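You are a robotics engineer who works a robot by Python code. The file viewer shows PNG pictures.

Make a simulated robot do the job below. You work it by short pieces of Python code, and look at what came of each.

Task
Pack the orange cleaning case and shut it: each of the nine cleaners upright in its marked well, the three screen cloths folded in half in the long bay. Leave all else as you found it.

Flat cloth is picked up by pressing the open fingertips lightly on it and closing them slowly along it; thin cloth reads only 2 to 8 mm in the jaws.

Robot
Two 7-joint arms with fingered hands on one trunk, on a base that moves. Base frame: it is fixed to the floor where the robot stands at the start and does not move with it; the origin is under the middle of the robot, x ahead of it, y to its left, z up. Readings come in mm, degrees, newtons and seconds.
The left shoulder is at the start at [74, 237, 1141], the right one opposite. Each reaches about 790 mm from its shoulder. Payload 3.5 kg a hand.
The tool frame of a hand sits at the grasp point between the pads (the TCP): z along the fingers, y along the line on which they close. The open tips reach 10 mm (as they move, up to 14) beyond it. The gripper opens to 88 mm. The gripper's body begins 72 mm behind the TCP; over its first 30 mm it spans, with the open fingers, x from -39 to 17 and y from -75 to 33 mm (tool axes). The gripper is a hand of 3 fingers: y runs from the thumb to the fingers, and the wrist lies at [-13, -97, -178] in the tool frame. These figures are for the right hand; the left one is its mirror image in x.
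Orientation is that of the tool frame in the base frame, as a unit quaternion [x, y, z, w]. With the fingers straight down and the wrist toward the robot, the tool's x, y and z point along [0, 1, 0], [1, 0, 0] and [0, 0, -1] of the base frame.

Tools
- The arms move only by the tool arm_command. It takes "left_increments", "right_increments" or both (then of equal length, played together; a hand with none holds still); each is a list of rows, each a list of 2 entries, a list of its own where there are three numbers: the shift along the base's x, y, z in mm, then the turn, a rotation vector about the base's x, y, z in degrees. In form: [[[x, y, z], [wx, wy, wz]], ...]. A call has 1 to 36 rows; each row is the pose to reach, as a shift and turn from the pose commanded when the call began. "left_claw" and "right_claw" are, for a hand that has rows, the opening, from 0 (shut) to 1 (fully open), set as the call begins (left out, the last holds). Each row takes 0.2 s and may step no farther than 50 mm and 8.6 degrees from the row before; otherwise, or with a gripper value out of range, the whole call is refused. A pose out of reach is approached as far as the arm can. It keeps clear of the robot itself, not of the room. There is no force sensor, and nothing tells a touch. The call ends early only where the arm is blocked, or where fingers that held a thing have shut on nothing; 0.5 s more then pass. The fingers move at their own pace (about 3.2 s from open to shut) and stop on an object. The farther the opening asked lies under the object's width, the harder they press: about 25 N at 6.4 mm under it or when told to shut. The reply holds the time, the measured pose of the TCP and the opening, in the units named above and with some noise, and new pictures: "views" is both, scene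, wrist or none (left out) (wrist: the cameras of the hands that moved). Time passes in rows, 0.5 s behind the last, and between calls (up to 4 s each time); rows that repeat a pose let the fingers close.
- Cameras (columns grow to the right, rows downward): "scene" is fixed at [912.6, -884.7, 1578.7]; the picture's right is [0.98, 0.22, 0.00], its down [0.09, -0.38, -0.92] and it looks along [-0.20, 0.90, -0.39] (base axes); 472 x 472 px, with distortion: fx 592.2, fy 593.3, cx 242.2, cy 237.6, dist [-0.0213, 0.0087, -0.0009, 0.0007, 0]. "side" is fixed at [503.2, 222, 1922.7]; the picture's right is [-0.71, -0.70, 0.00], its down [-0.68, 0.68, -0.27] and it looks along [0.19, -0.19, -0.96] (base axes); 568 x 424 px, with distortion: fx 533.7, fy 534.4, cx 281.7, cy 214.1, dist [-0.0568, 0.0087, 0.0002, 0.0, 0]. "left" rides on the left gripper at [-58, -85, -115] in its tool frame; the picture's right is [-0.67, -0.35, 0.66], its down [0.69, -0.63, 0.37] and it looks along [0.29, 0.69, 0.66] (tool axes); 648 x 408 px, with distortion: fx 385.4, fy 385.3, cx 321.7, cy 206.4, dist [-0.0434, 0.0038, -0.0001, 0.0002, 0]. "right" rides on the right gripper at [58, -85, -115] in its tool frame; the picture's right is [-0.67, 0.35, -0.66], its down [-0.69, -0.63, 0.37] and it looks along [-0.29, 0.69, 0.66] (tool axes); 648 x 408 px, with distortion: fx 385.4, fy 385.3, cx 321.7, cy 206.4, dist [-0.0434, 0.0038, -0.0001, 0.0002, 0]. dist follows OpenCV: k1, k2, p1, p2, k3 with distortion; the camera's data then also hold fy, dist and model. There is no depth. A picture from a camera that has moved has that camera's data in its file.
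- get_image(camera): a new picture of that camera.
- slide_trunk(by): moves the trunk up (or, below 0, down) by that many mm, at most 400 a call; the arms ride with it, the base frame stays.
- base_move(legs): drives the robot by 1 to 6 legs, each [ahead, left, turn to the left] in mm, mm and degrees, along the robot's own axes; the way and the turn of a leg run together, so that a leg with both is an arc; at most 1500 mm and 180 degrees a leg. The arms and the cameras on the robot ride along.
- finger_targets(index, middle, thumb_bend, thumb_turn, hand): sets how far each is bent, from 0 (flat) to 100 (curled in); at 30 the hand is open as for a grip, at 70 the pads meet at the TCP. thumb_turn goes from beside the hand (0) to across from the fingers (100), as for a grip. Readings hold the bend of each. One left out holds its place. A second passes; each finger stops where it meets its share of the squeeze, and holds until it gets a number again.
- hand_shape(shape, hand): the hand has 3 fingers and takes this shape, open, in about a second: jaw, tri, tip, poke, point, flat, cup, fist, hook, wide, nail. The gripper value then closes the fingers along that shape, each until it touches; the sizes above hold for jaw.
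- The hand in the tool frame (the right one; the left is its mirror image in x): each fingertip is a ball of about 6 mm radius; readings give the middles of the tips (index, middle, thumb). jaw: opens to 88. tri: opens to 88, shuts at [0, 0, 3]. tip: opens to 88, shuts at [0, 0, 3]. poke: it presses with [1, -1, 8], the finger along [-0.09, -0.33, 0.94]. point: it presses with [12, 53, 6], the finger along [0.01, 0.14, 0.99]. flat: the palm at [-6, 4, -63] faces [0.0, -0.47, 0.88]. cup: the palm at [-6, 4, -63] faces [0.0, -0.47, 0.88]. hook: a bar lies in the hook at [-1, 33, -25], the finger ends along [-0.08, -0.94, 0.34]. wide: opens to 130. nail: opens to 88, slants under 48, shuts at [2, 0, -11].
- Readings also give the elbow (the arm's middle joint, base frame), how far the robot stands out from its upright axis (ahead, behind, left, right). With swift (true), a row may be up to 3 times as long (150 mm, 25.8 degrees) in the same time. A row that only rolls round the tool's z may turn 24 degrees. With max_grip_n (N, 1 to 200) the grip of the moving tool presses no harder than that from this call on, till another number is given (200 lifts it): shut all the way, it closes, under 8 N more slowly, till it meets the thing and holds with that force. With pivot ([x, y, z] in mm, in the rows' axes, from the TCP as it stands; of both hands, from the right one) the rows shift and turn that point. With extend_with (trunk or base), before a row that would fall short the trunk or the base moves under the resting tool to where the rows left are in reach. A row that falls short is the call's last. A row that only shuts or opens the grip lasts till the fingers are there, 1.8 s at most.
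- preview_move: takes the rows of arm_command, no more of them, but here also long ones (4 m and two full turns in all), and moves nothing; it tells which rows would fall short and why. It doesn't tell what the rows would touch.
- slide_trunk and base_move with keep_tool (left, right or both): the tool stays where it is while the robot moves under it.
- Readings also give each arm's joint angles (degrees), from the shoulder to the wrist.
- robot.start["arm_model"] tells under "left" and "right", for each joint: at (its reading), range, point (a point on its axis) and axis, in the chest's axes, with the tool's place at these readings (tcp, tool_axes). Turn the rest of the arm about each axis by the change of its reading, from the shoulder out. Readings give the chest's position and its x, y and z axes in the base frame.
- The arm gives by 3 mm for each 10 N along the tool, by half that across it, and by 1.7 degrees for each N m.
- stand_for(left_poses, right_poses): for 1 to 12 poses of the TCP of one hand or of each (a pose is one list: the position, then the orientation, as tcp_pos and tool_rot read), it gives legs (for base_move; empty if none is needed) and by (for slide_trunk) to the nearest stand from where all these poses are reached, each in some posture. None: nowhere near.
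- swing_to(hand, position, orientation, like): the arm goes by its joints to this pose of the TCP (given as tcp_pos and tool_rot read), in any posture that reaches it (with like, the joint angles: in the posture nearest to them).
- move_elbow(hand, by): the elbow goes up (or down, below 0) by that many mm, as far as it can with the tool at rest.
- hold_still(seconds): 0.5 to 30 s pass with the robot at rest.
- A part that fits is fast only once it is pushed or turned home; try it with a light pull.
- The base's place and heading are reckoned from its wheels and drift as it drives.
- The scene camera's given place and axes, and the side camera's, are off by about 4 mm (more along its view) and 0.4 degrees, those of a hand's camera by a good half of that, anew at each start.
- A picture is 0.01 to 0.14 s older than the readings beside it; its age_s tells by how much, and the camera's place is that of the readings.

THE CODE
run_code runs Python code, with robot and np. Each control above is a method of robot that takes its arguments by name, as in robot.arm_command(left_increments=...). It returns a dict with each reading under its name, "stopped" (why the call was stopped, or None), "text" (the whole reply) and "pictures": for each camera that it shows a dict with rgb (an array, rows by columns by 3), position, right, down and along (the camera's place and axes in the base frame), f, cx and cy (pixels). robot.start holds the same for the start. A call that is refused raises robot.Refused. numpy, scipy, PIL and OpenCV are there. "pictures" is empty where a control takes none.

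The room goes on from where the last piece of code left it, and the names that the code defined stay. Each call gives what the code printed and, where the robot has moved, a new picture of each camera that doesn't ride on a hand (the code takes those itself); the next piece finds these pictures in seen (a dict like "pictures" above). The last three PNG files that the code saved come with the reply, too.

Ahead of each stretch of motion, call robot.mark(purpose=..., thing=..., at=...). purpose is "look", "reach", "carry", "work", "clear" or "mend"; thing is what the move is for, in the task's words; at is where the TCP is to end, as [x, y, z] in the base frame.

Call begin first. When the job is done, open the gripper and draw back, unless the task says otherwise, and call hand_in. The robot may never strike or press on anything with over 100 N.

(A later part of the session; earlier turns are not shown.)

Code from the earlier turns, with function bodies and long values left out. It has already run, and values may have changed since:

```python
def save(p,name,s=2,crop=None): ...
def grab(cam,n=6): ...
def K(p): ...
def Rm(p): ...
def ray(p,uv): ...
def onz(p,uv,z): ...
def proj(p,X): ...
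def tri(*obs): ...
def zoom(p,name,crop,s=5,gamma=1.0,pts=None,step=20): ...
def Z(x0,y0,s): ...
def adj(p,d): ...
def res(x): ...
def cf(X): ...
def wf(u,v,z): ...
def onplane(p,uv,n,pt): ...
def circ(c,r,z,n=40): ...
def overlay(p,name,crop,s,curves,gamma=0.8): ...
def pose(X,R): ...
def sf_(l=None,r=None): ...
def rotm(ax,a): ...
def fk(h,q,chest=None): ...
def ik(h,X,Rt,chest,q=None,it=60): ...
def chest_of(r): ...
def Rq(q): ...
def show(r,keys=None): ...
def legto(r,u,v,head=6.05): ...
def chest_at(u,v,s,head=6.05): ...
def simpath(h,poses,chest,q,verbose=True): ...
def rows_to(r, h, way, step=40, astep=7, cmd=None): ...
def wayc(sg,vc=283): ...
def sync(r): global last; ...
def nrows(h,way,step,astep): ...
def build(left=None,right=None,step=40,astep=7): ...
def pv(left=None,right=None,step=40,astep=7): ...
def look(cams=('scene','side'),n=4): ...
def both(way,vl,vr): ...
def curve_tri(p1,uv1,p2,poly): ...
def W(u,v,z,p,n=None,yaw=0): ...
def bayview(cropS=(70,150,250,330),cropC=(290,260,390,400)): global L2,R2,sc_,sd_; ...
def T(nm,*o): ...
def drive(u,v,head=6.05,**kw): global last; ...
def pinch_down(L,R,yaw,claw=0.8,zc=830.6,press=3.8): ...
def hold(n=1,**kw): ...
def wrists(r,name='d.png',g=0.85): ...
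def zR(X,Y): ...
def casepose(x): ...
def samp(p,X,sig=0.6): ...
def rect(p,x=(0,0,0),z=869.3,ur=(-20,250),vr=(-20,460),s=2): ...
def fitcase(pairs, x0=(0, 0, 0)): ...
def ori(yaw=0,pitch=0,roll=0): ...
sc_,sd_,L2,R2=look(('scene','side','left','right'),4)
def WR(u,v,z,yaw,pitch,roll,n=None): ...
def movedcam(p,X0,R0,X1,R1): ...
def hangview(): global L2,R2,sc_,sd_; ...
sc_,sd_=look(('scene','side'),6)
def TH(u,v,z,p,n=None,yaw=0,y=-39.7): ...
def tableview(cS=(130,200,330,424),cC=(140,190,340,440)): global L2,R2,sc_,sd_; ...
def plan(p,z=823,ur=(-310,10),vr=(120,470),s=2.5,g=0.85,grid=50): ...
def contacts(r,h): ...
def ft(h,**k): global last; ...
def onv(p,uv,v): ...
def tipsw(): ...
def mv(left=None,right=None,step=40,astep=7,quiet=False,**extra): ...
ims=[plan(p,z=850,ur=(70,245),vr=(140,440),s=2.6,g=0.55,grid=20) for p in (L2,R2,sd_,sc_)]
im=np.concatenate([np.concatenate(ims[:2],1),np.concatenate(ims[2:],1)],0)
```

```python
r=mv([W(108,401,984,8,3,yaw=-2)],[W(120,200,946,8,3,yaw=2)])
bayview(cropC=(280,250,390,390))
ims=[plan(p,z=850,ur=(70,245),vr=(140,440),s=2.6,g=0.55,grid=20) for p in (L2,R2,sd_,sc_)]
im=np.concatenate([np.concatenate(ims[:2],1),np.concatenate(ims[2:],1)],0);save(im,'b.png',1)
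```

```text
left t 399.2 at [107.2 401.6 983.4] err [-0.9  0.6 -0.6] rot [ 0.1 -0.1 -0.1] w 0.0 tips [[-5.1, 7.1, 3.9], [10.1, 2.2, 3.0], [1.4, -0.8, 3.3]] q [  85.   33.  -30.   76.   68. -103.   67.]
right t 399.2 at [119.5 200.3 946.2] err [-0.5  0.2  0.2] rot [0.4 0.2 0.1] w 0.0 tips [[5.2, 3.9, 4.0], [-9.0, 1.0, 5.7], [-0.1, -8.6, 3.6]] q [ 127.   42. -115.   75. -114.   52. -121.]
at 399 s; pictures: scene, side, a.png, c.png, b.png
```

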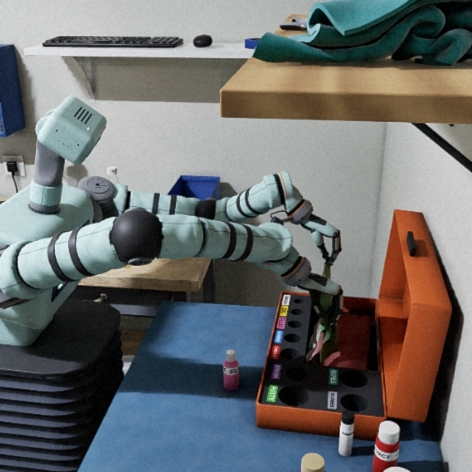

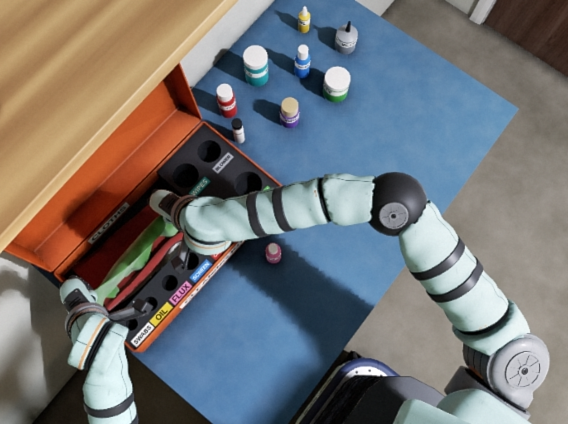

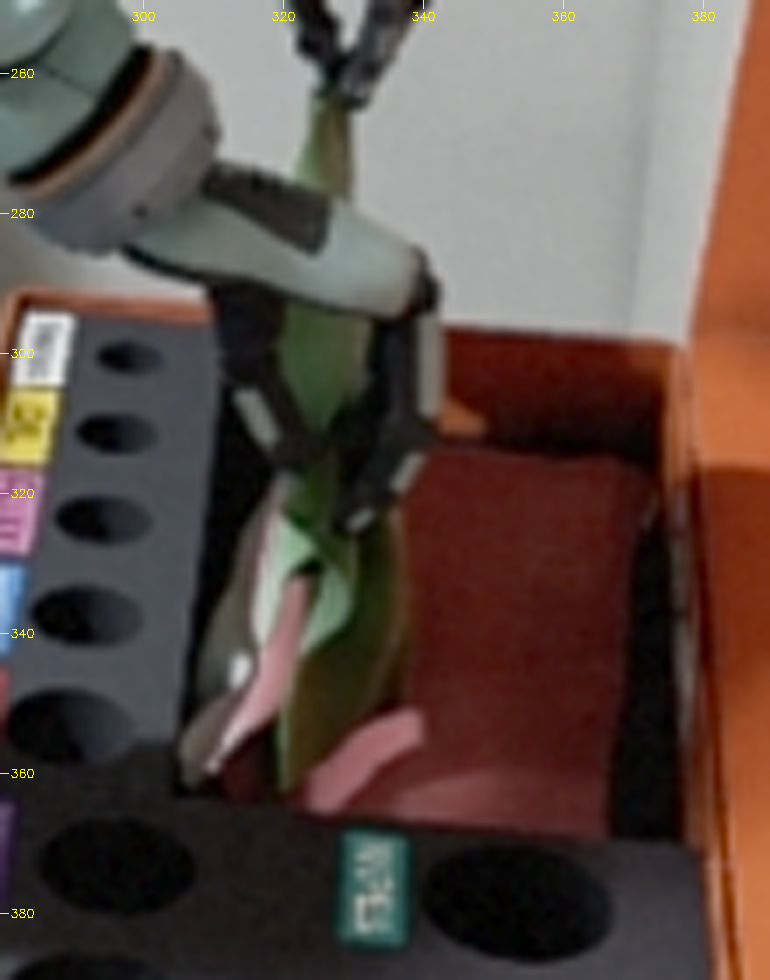

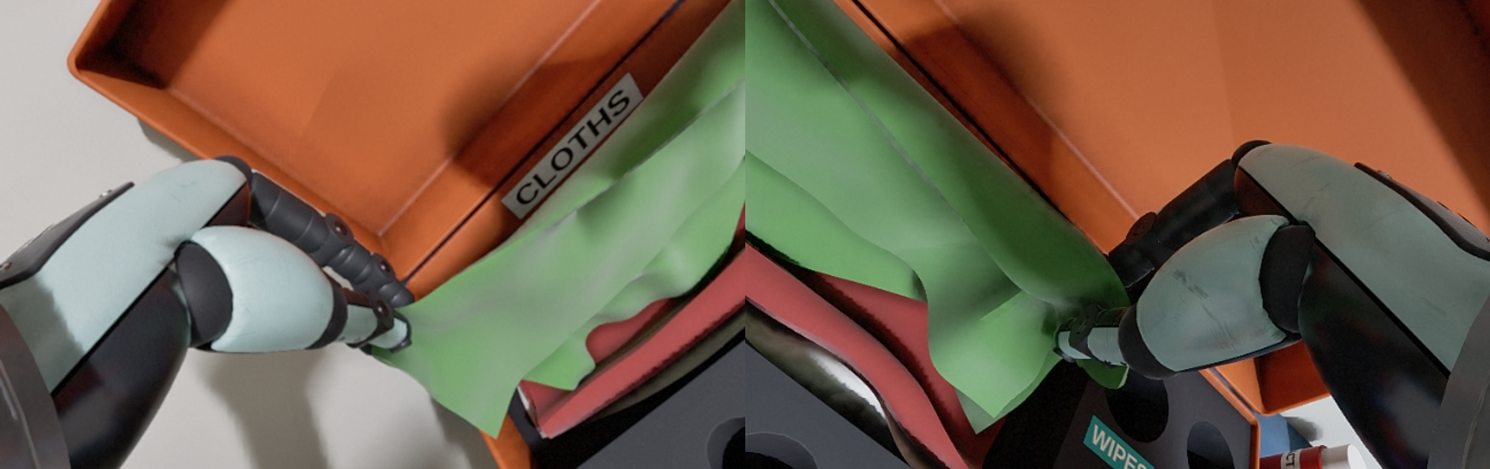

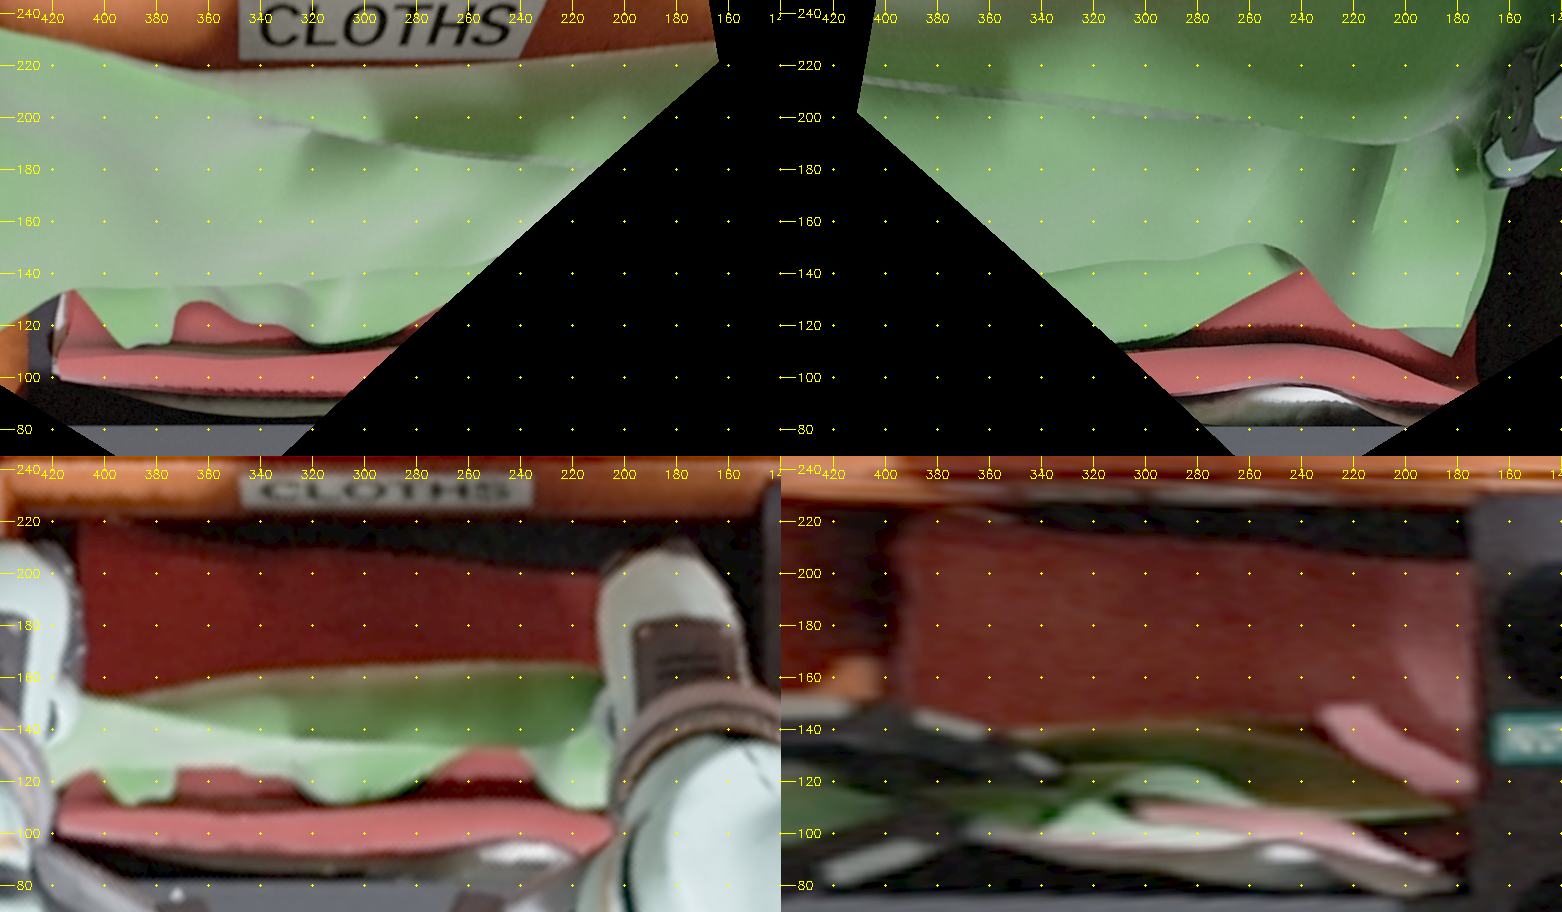

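```python
r=mv([W(106,402,1003,8,3,yaw=-2)],[W(114,200,962,8,3,yaw=2)])
bayview(cropC=(280,240,390,380))
ims=[plan(p,z=850,ur=(70,245),vr=(140,460),s=2.4,g=0.55,grid=20) for p in (L2,R2,sd_,sc_)]
im=np.concatenate([np.concatenate(ims[:2],1),np.concatenate(ims[2:],1)],0);save(im,'b.png',1)
```

```text
left t 400.4 at [ 105.6  403.1 1002.9] err [-0.5  1.1 -0.1] rot [ 0.1 -0.1 -0.2] w 0.0 tips [[-5.1, 7.1, 3.9], [10.1, 2.2, 3.0], [1.4, -0.8, 3.3]] q [  87.   33.  -29.   76.   70. -106.   67.]
right t 400.4 at [113.  200.3 963. ] err [-1.   0.3  1. ] rot [0.4 0.2 0.1] w 0.0 tips [[5.2, 3.9, 4.0], [-9.0, 1.0, 5.7], [-0.1, -8.6, 3.6]] q [ 129.   43. -115.   76. -113.   54. -122.]
at 402 s; pictures: scene, side, a.png, c.png, b.png
```

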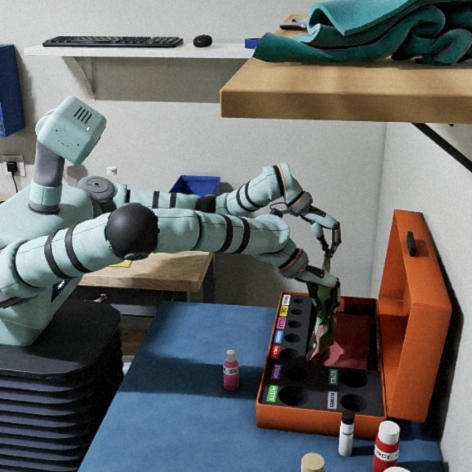

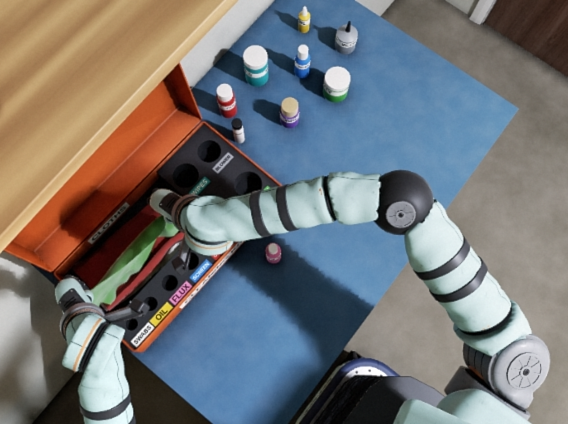

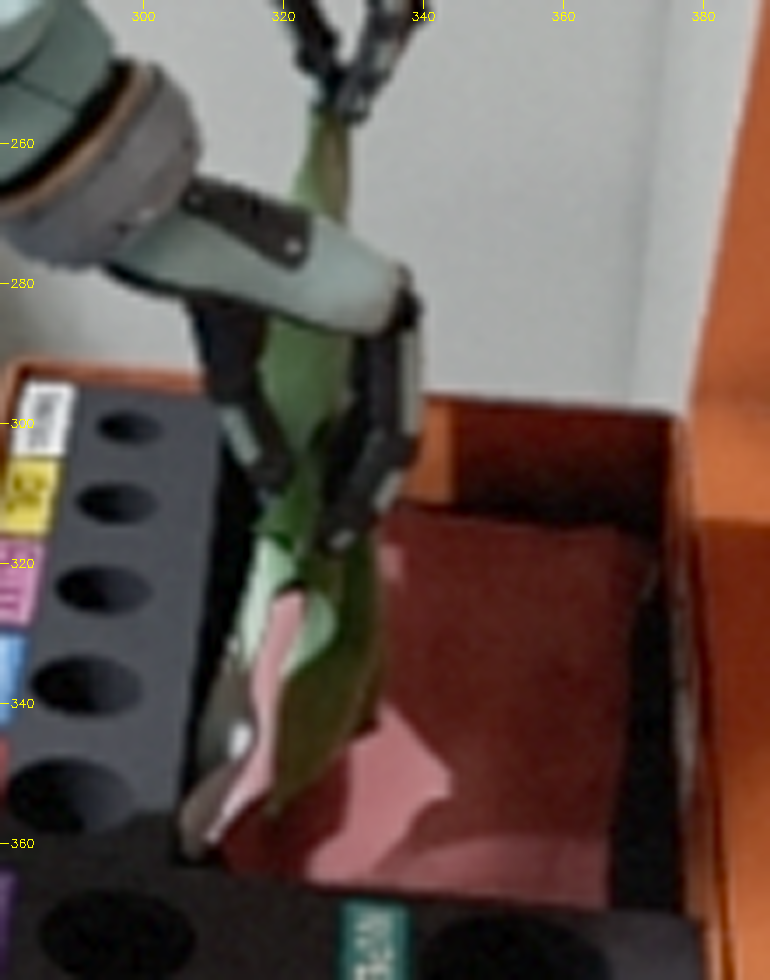

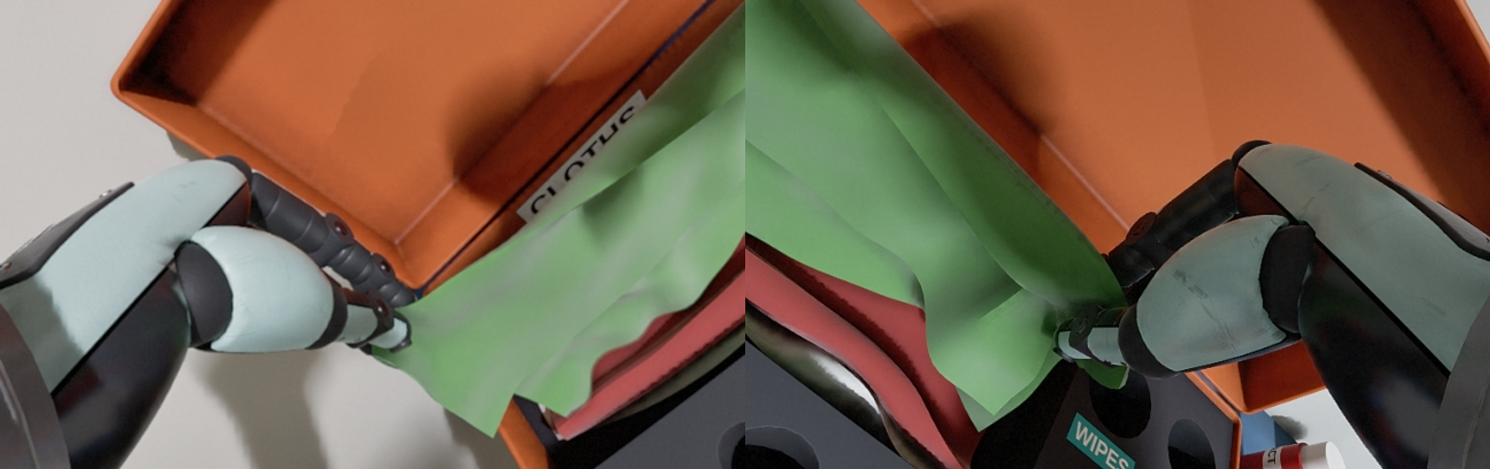

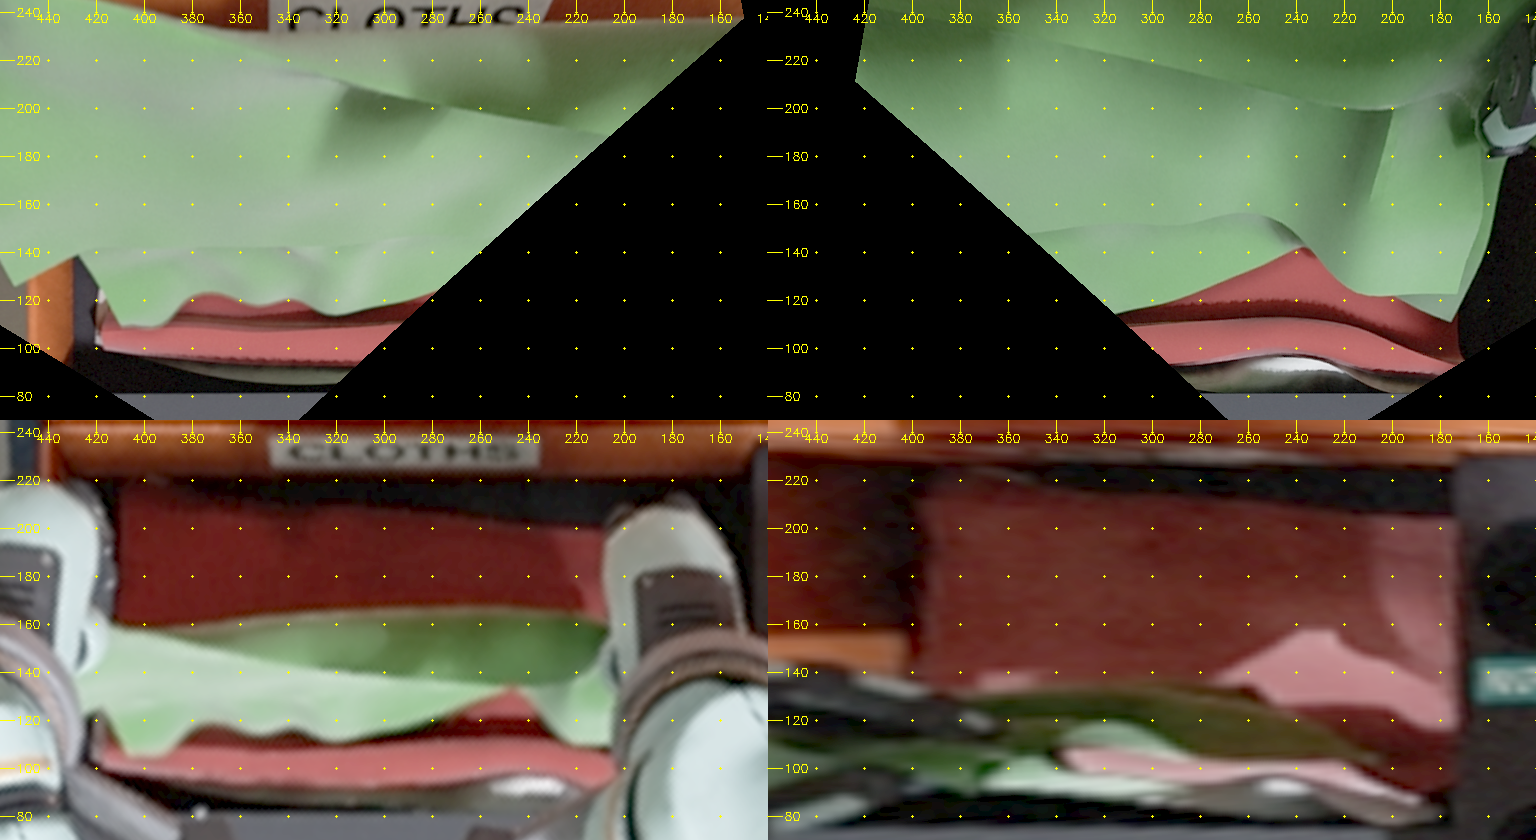

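```python
zoom(L2,'a.png',(320,180,648,408),3.4,0.65);zoom(sd_,'c.png',(85,255,165,320),12,0.8,step=5)
def uvp(p,u,v,z=850): return tuple(proj(p,wf(u,v,z)[None])[0])
T('L rear',(L2,uvp(L2,111,412)),(sd_,uvp(sd_,106,408.5)))
T('L rear valley',(L2,uvp(L2,123.5,373)),(sd_,uvp(sd_,119,372)))
T('mid wave',(L2,uvp(L2,114,320)),(sd_,uvp(sd_,110.5,320)),(R2,uvp(R2,115,320)))
T('R rear',(sc_,(318.5,356)),(R2,uvp(R2,111,175.5)))
T('R flap',(sc_,(313.5,336)),(R2,uvp(R2,123,173)))
print('L flap ray',[cf(onz(L2,(494/1.15,437/1.15),z)).round(0).tolist() for z in (900,910,920,930)])
```

```text
L rear [ 94.8 403.  887.2] [0.5, 0.5]
L rear valley [109.6 369.5 879.3] [0.6, 0.6]
mid wave [111.7 319.7 853.3] [1.0, 2.2, 1.7]
R rear [104.1 181.5 866.3] [0.6, 0.6]
R flap [ 92.5 194.2 906.7] [1.0, 1.0]
L flap ray [[102.0, 432.0, 900.0], [97.0, 428.0, 910.0], [92.0, 424.0, 920.0], [87.0, 420.0, 930.0]]
at 402 s; pictures: a.png, c.png
```

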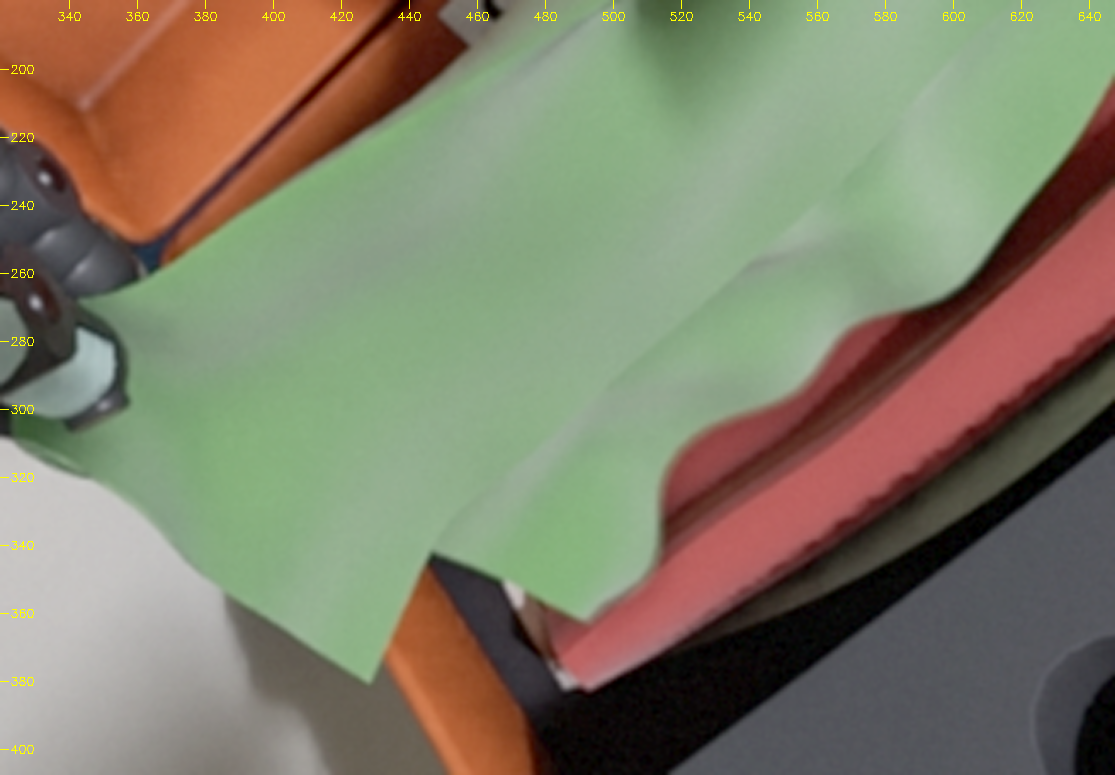

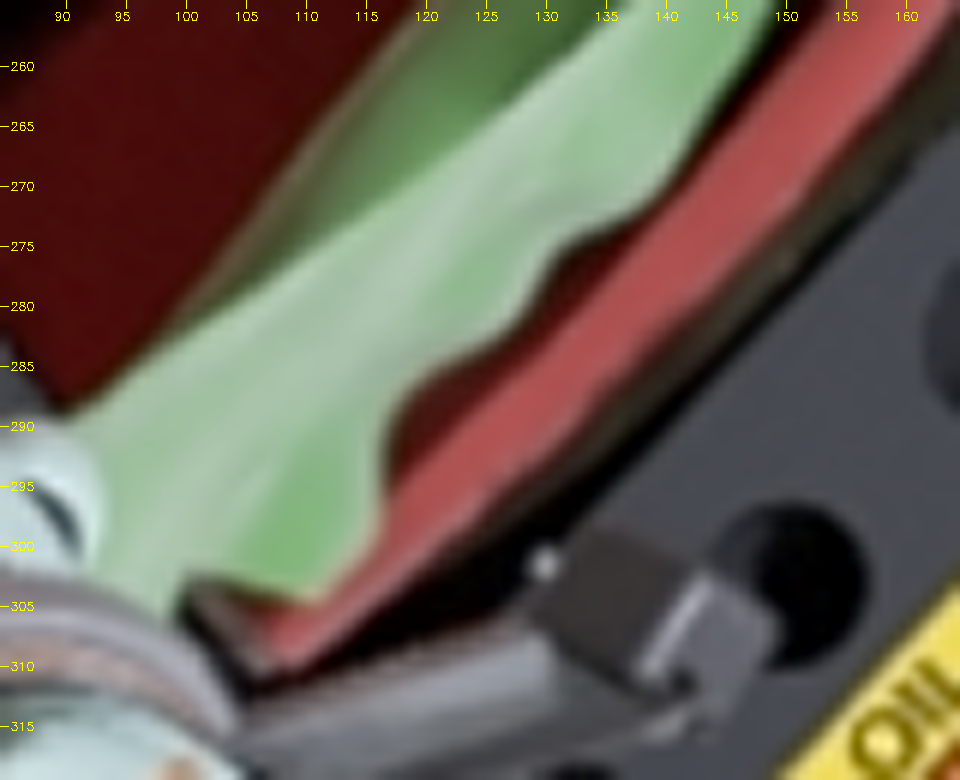

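```python
L_=[W(118,402,985,9,2,yaw=-2),W(150,401,962,11,3,yaw=-2),W(138,396,945,11,2,yaw=-2),W(124,392,936,11,2,yaw=-2)]
R_=[W(122,200,946,9,2,yaw=2),W(148,200,926,11,3,yaw=2),W(140,194,912,11,2,yaw=2),W(130,190,905,11,2,yaw=2)]
r=mv(L_,R_)
bayview(cropC=(280,260,390,390))
ims=[plan(p,z=850,ur=(70,245),vr=(140,460),s=2.4,g=0.55,grid=20) for p in (L2,R2,sd_,sc_)]
im=np.concatenate([np.concatenate(ims[:2],1),np.concatenate(ims[2:],1)],0);save(im,'b.png',1)
```

```text
left t 408.0 at [123.3 393.3 935.8] err [-0.8  1.2 -0.2] rot [ 0.2 -0.2 -0.2] w 0.0 tips [[-5.1, 7.1, 3.9], [10.1, 2.2, 3.0], [1.4, -0.8, 3.3]] q [ 81.  31. -32.  75.  58. -92.  64.]
right t 408.0 at [129.7 190.2 905.9] err [-0.4  0.2  0.9] rot [0.3 0.1 0.1] w 0.0 tips [[5.2, 3.9, 4.0], [-9.0, 1.0, 5.7], [-0.1, -8.6, 3.6]] q [ 122.   41. -116.   76. -124.   48. -111.]
at 408 s; pictures: scene, side, a.png, c.png, b.png
```

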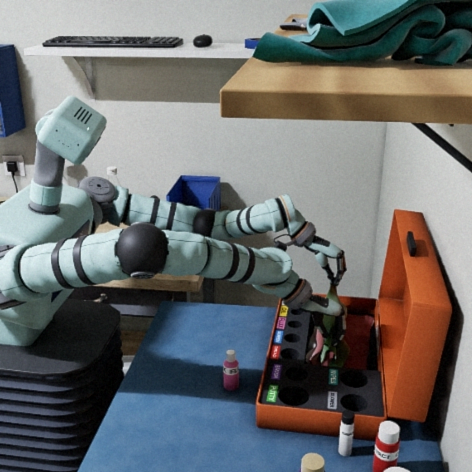

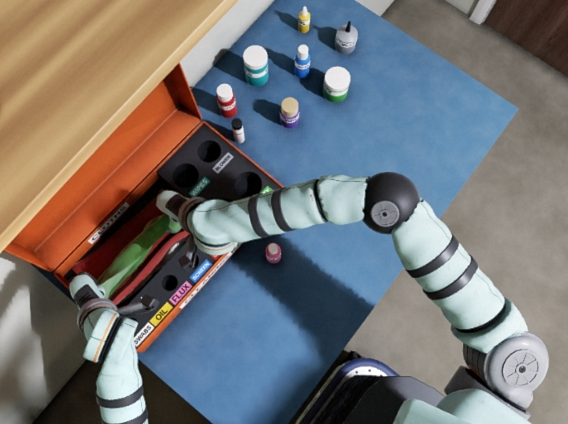

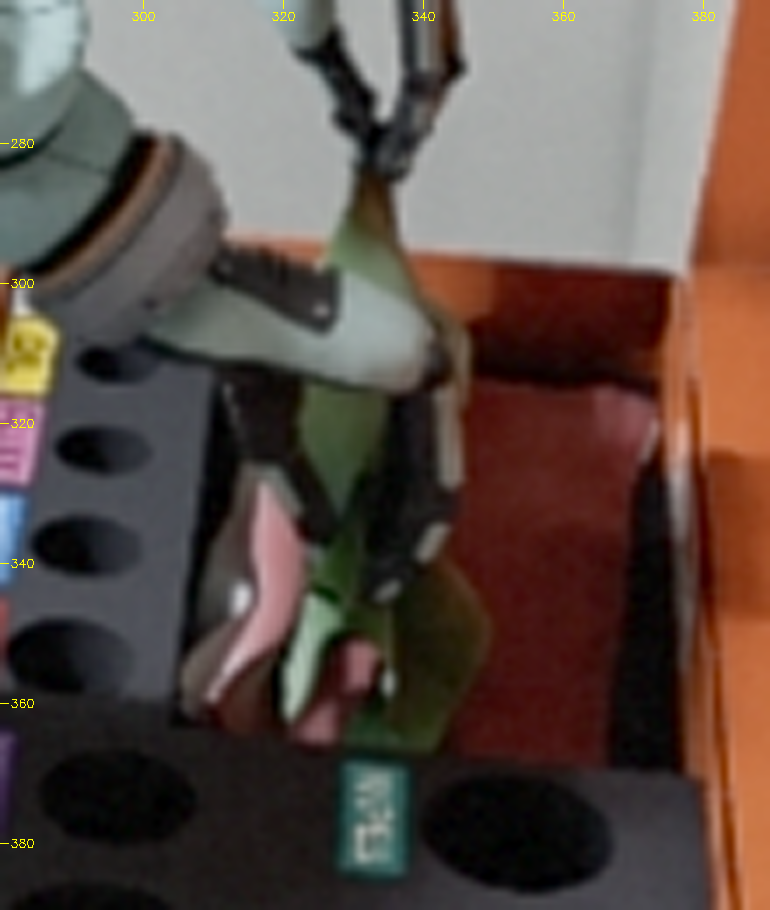

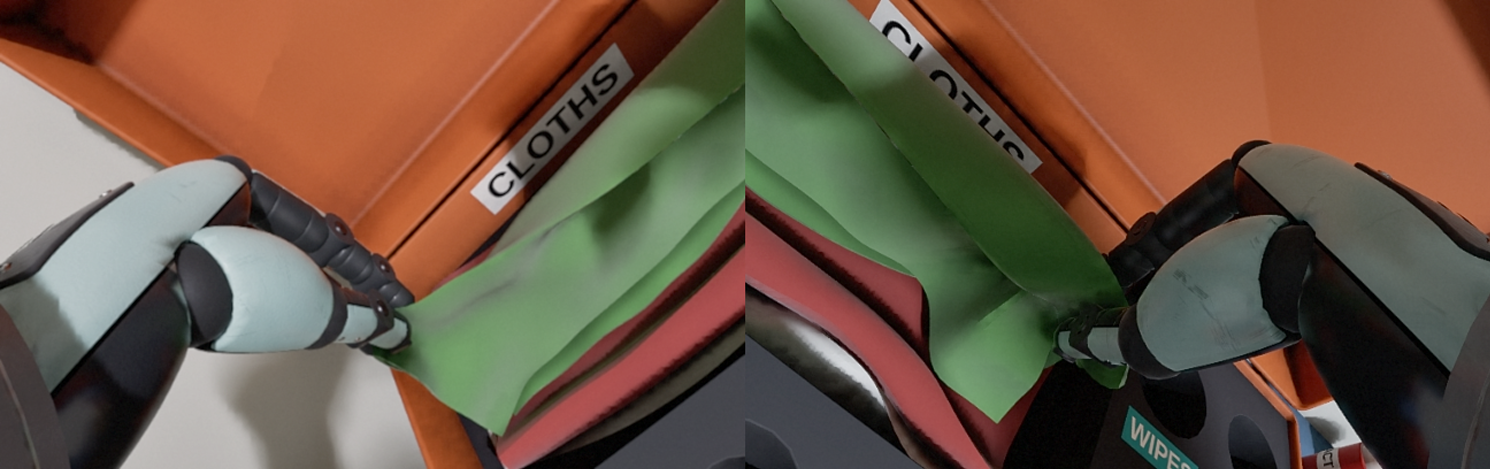

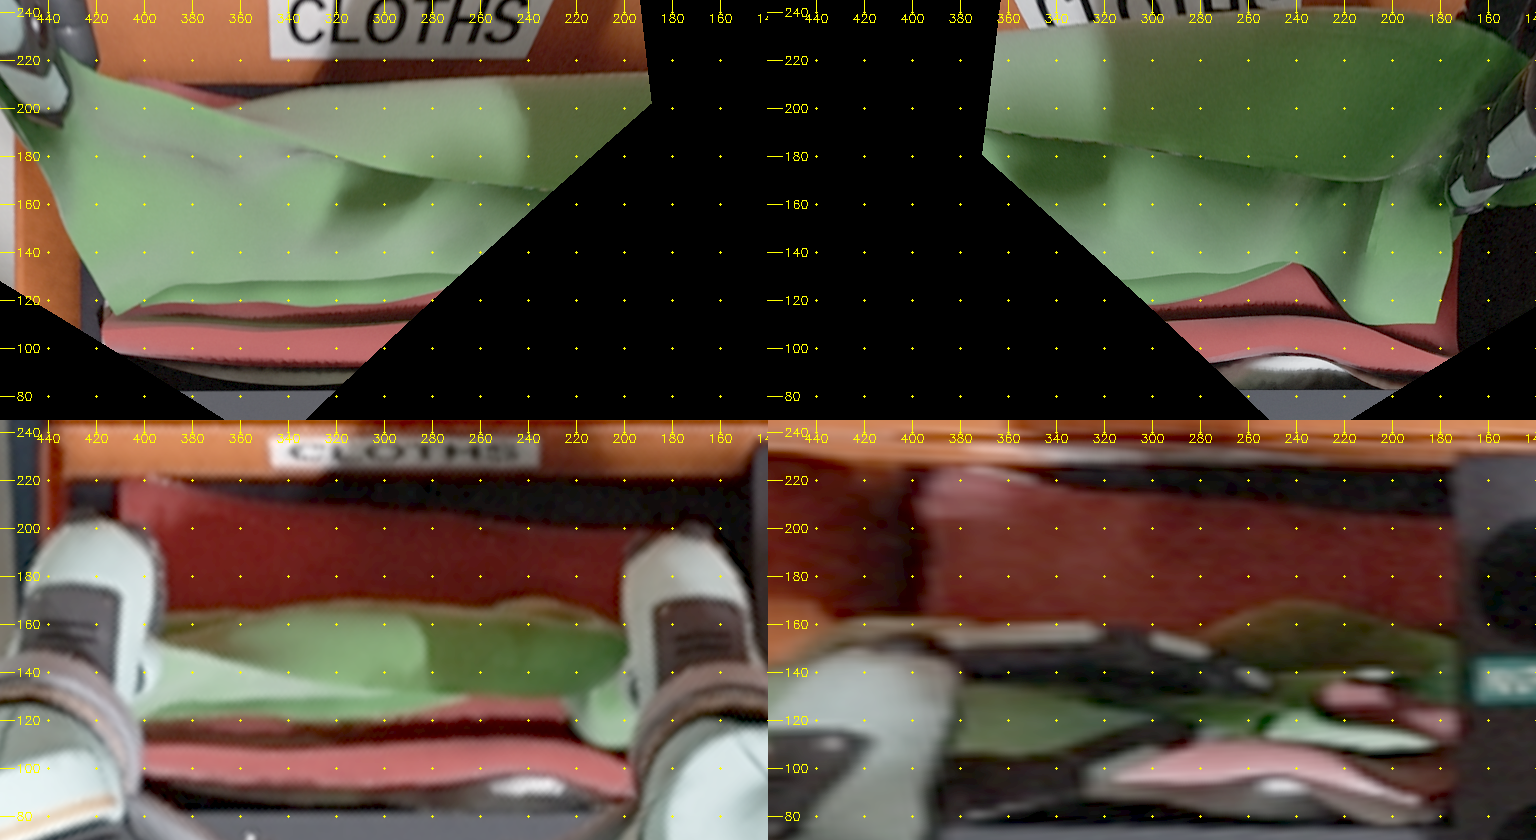

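```python
L_=[W(143,392,927,13,2,yaw=-2),W(168,392,908,16,2,yaw=-2),W(187,392,884,19,2,yaw=-2),W(196,392,864,21,2,yaw=-2)]
R_=[W(143,190,899,12,2,yaw=2),W(160,189,888,13,2,yaw=2),W(173,189,874,14,2,yaw=2),W(180,189,862,15,2,yaw=2)]
r=mv(L_,R_)
bayview(cropC=(280,270,390,390))
ims=[plan(p,z=850,ur=(70,245),vr=(140,460),s=2.4,g=0.55,grid=20) for p in (L2,R2,sd_,sc_)]
im=np.concatenate([np.concatenate(ims[:2],1),np.concatenate(ims[2:],1)],0);save(im,'b.png',1)
```

```text
left t 410.1 at [195.1 392.2 863.8] err [-0.9  0.1 -0.2] rot [ 0.1 -0.   0. ] w 0.0 tips [[-5.1, 7.1, 3.9], [10.1, 2.2, 3.0], [1.4, -0.8, 3.3]] q [ 80.  24. -38.  53.  37. -58.  54.]
right t 410.1 at [179.3 188.9 863.2] err [-0.7 -0.2  1.2] rot [ 0.  -0.   0.2] w 0.0 tips [[5.2, 3.9, 4.0], [-9.0, -0.1, 4.2], [-0.1, -7.9, 4.2]] q [ 114.   34. -116.   59. -126.   40. -110.]
at 410 s; pictures: scene, side, a.png, c.png, b.png
```

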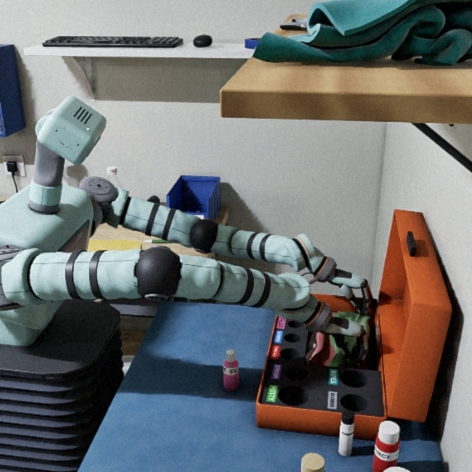

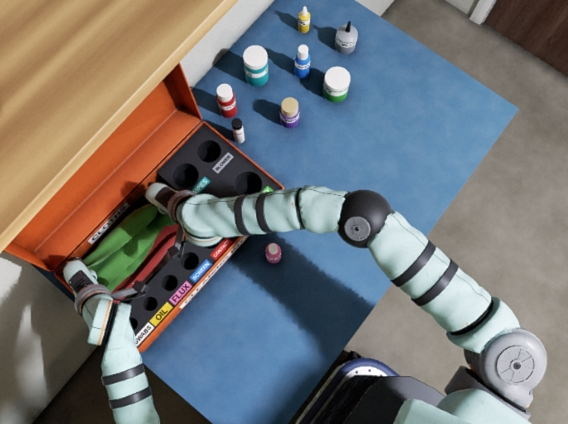

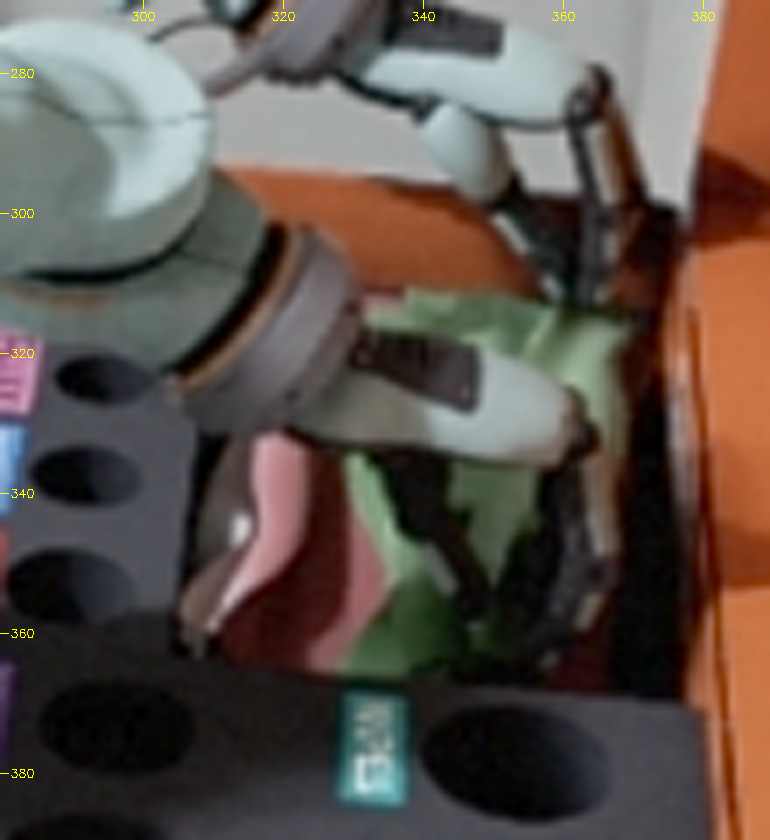

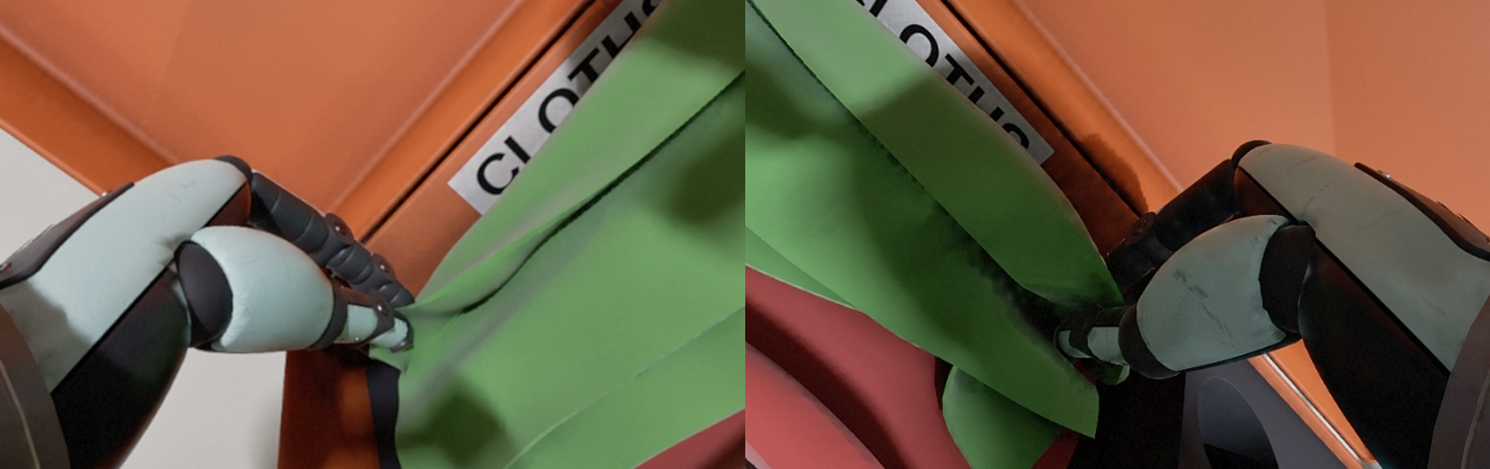

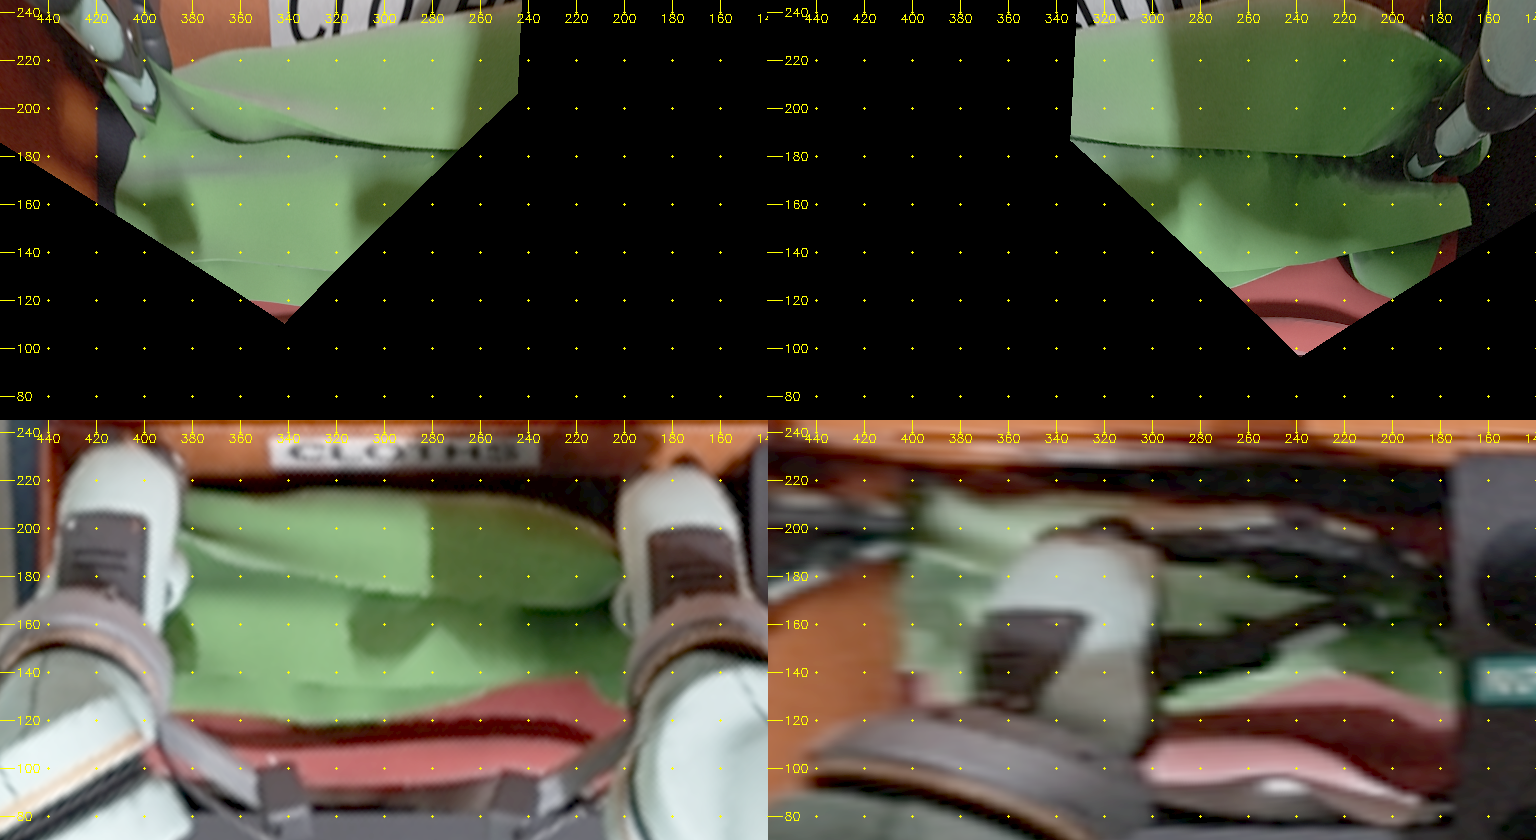

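```python
L_=[W(190,392,876,18,2,yaw=-2),W(181,392,874,16,2,yaw=-2),W(181,392,863,15,2,yaw=-2)]
R_=[W(172,191,878,14,2,yaw=2),W(156,194,876,12,2,yaw=2),W(156,194,863,11,2,yaw=2)]
r=mv(L_,R_)
bayview(cropC=(280,270,390,390))
ims=[plan(p,z=850,ur=(70,245),vr=(140,460),s=2.4,g=0.55,grid=20) for p in (L2,R2,sd_,sc_)]
im=np.concatenate([np.concatenate(ims[:2],1),np.concatenate(ims[2:],1)],0);save(im,'b.png',1)
```

```text
left t 412.1 at [180.1 392.7 863. ] err [-1.   0.6  0. ] rot [-0.  -0.4 -0. ] w 0.0 tips [[-5.1, 7.1, 3.9], [10.1, 2.2, 3.0], [1.4, -0.8, 3.3]] q [ 81.  25. -39.  54.  45. -65.  54.]
right t 412.1 at [155.6 194.3 864.2] err [-0.4  0.2  1.2] rot [0.4 0.  0.1] w 0.0 tips [[5.2, 3.9, 4.0], [-9.0, -0.1, 4.2], [-0.2, -8.4, 3.4]] q [ 115.   35. -116.   64. -123.   43. -113.]
at 412 s; pictures: scene, side, a.png, c.png, b.png
```

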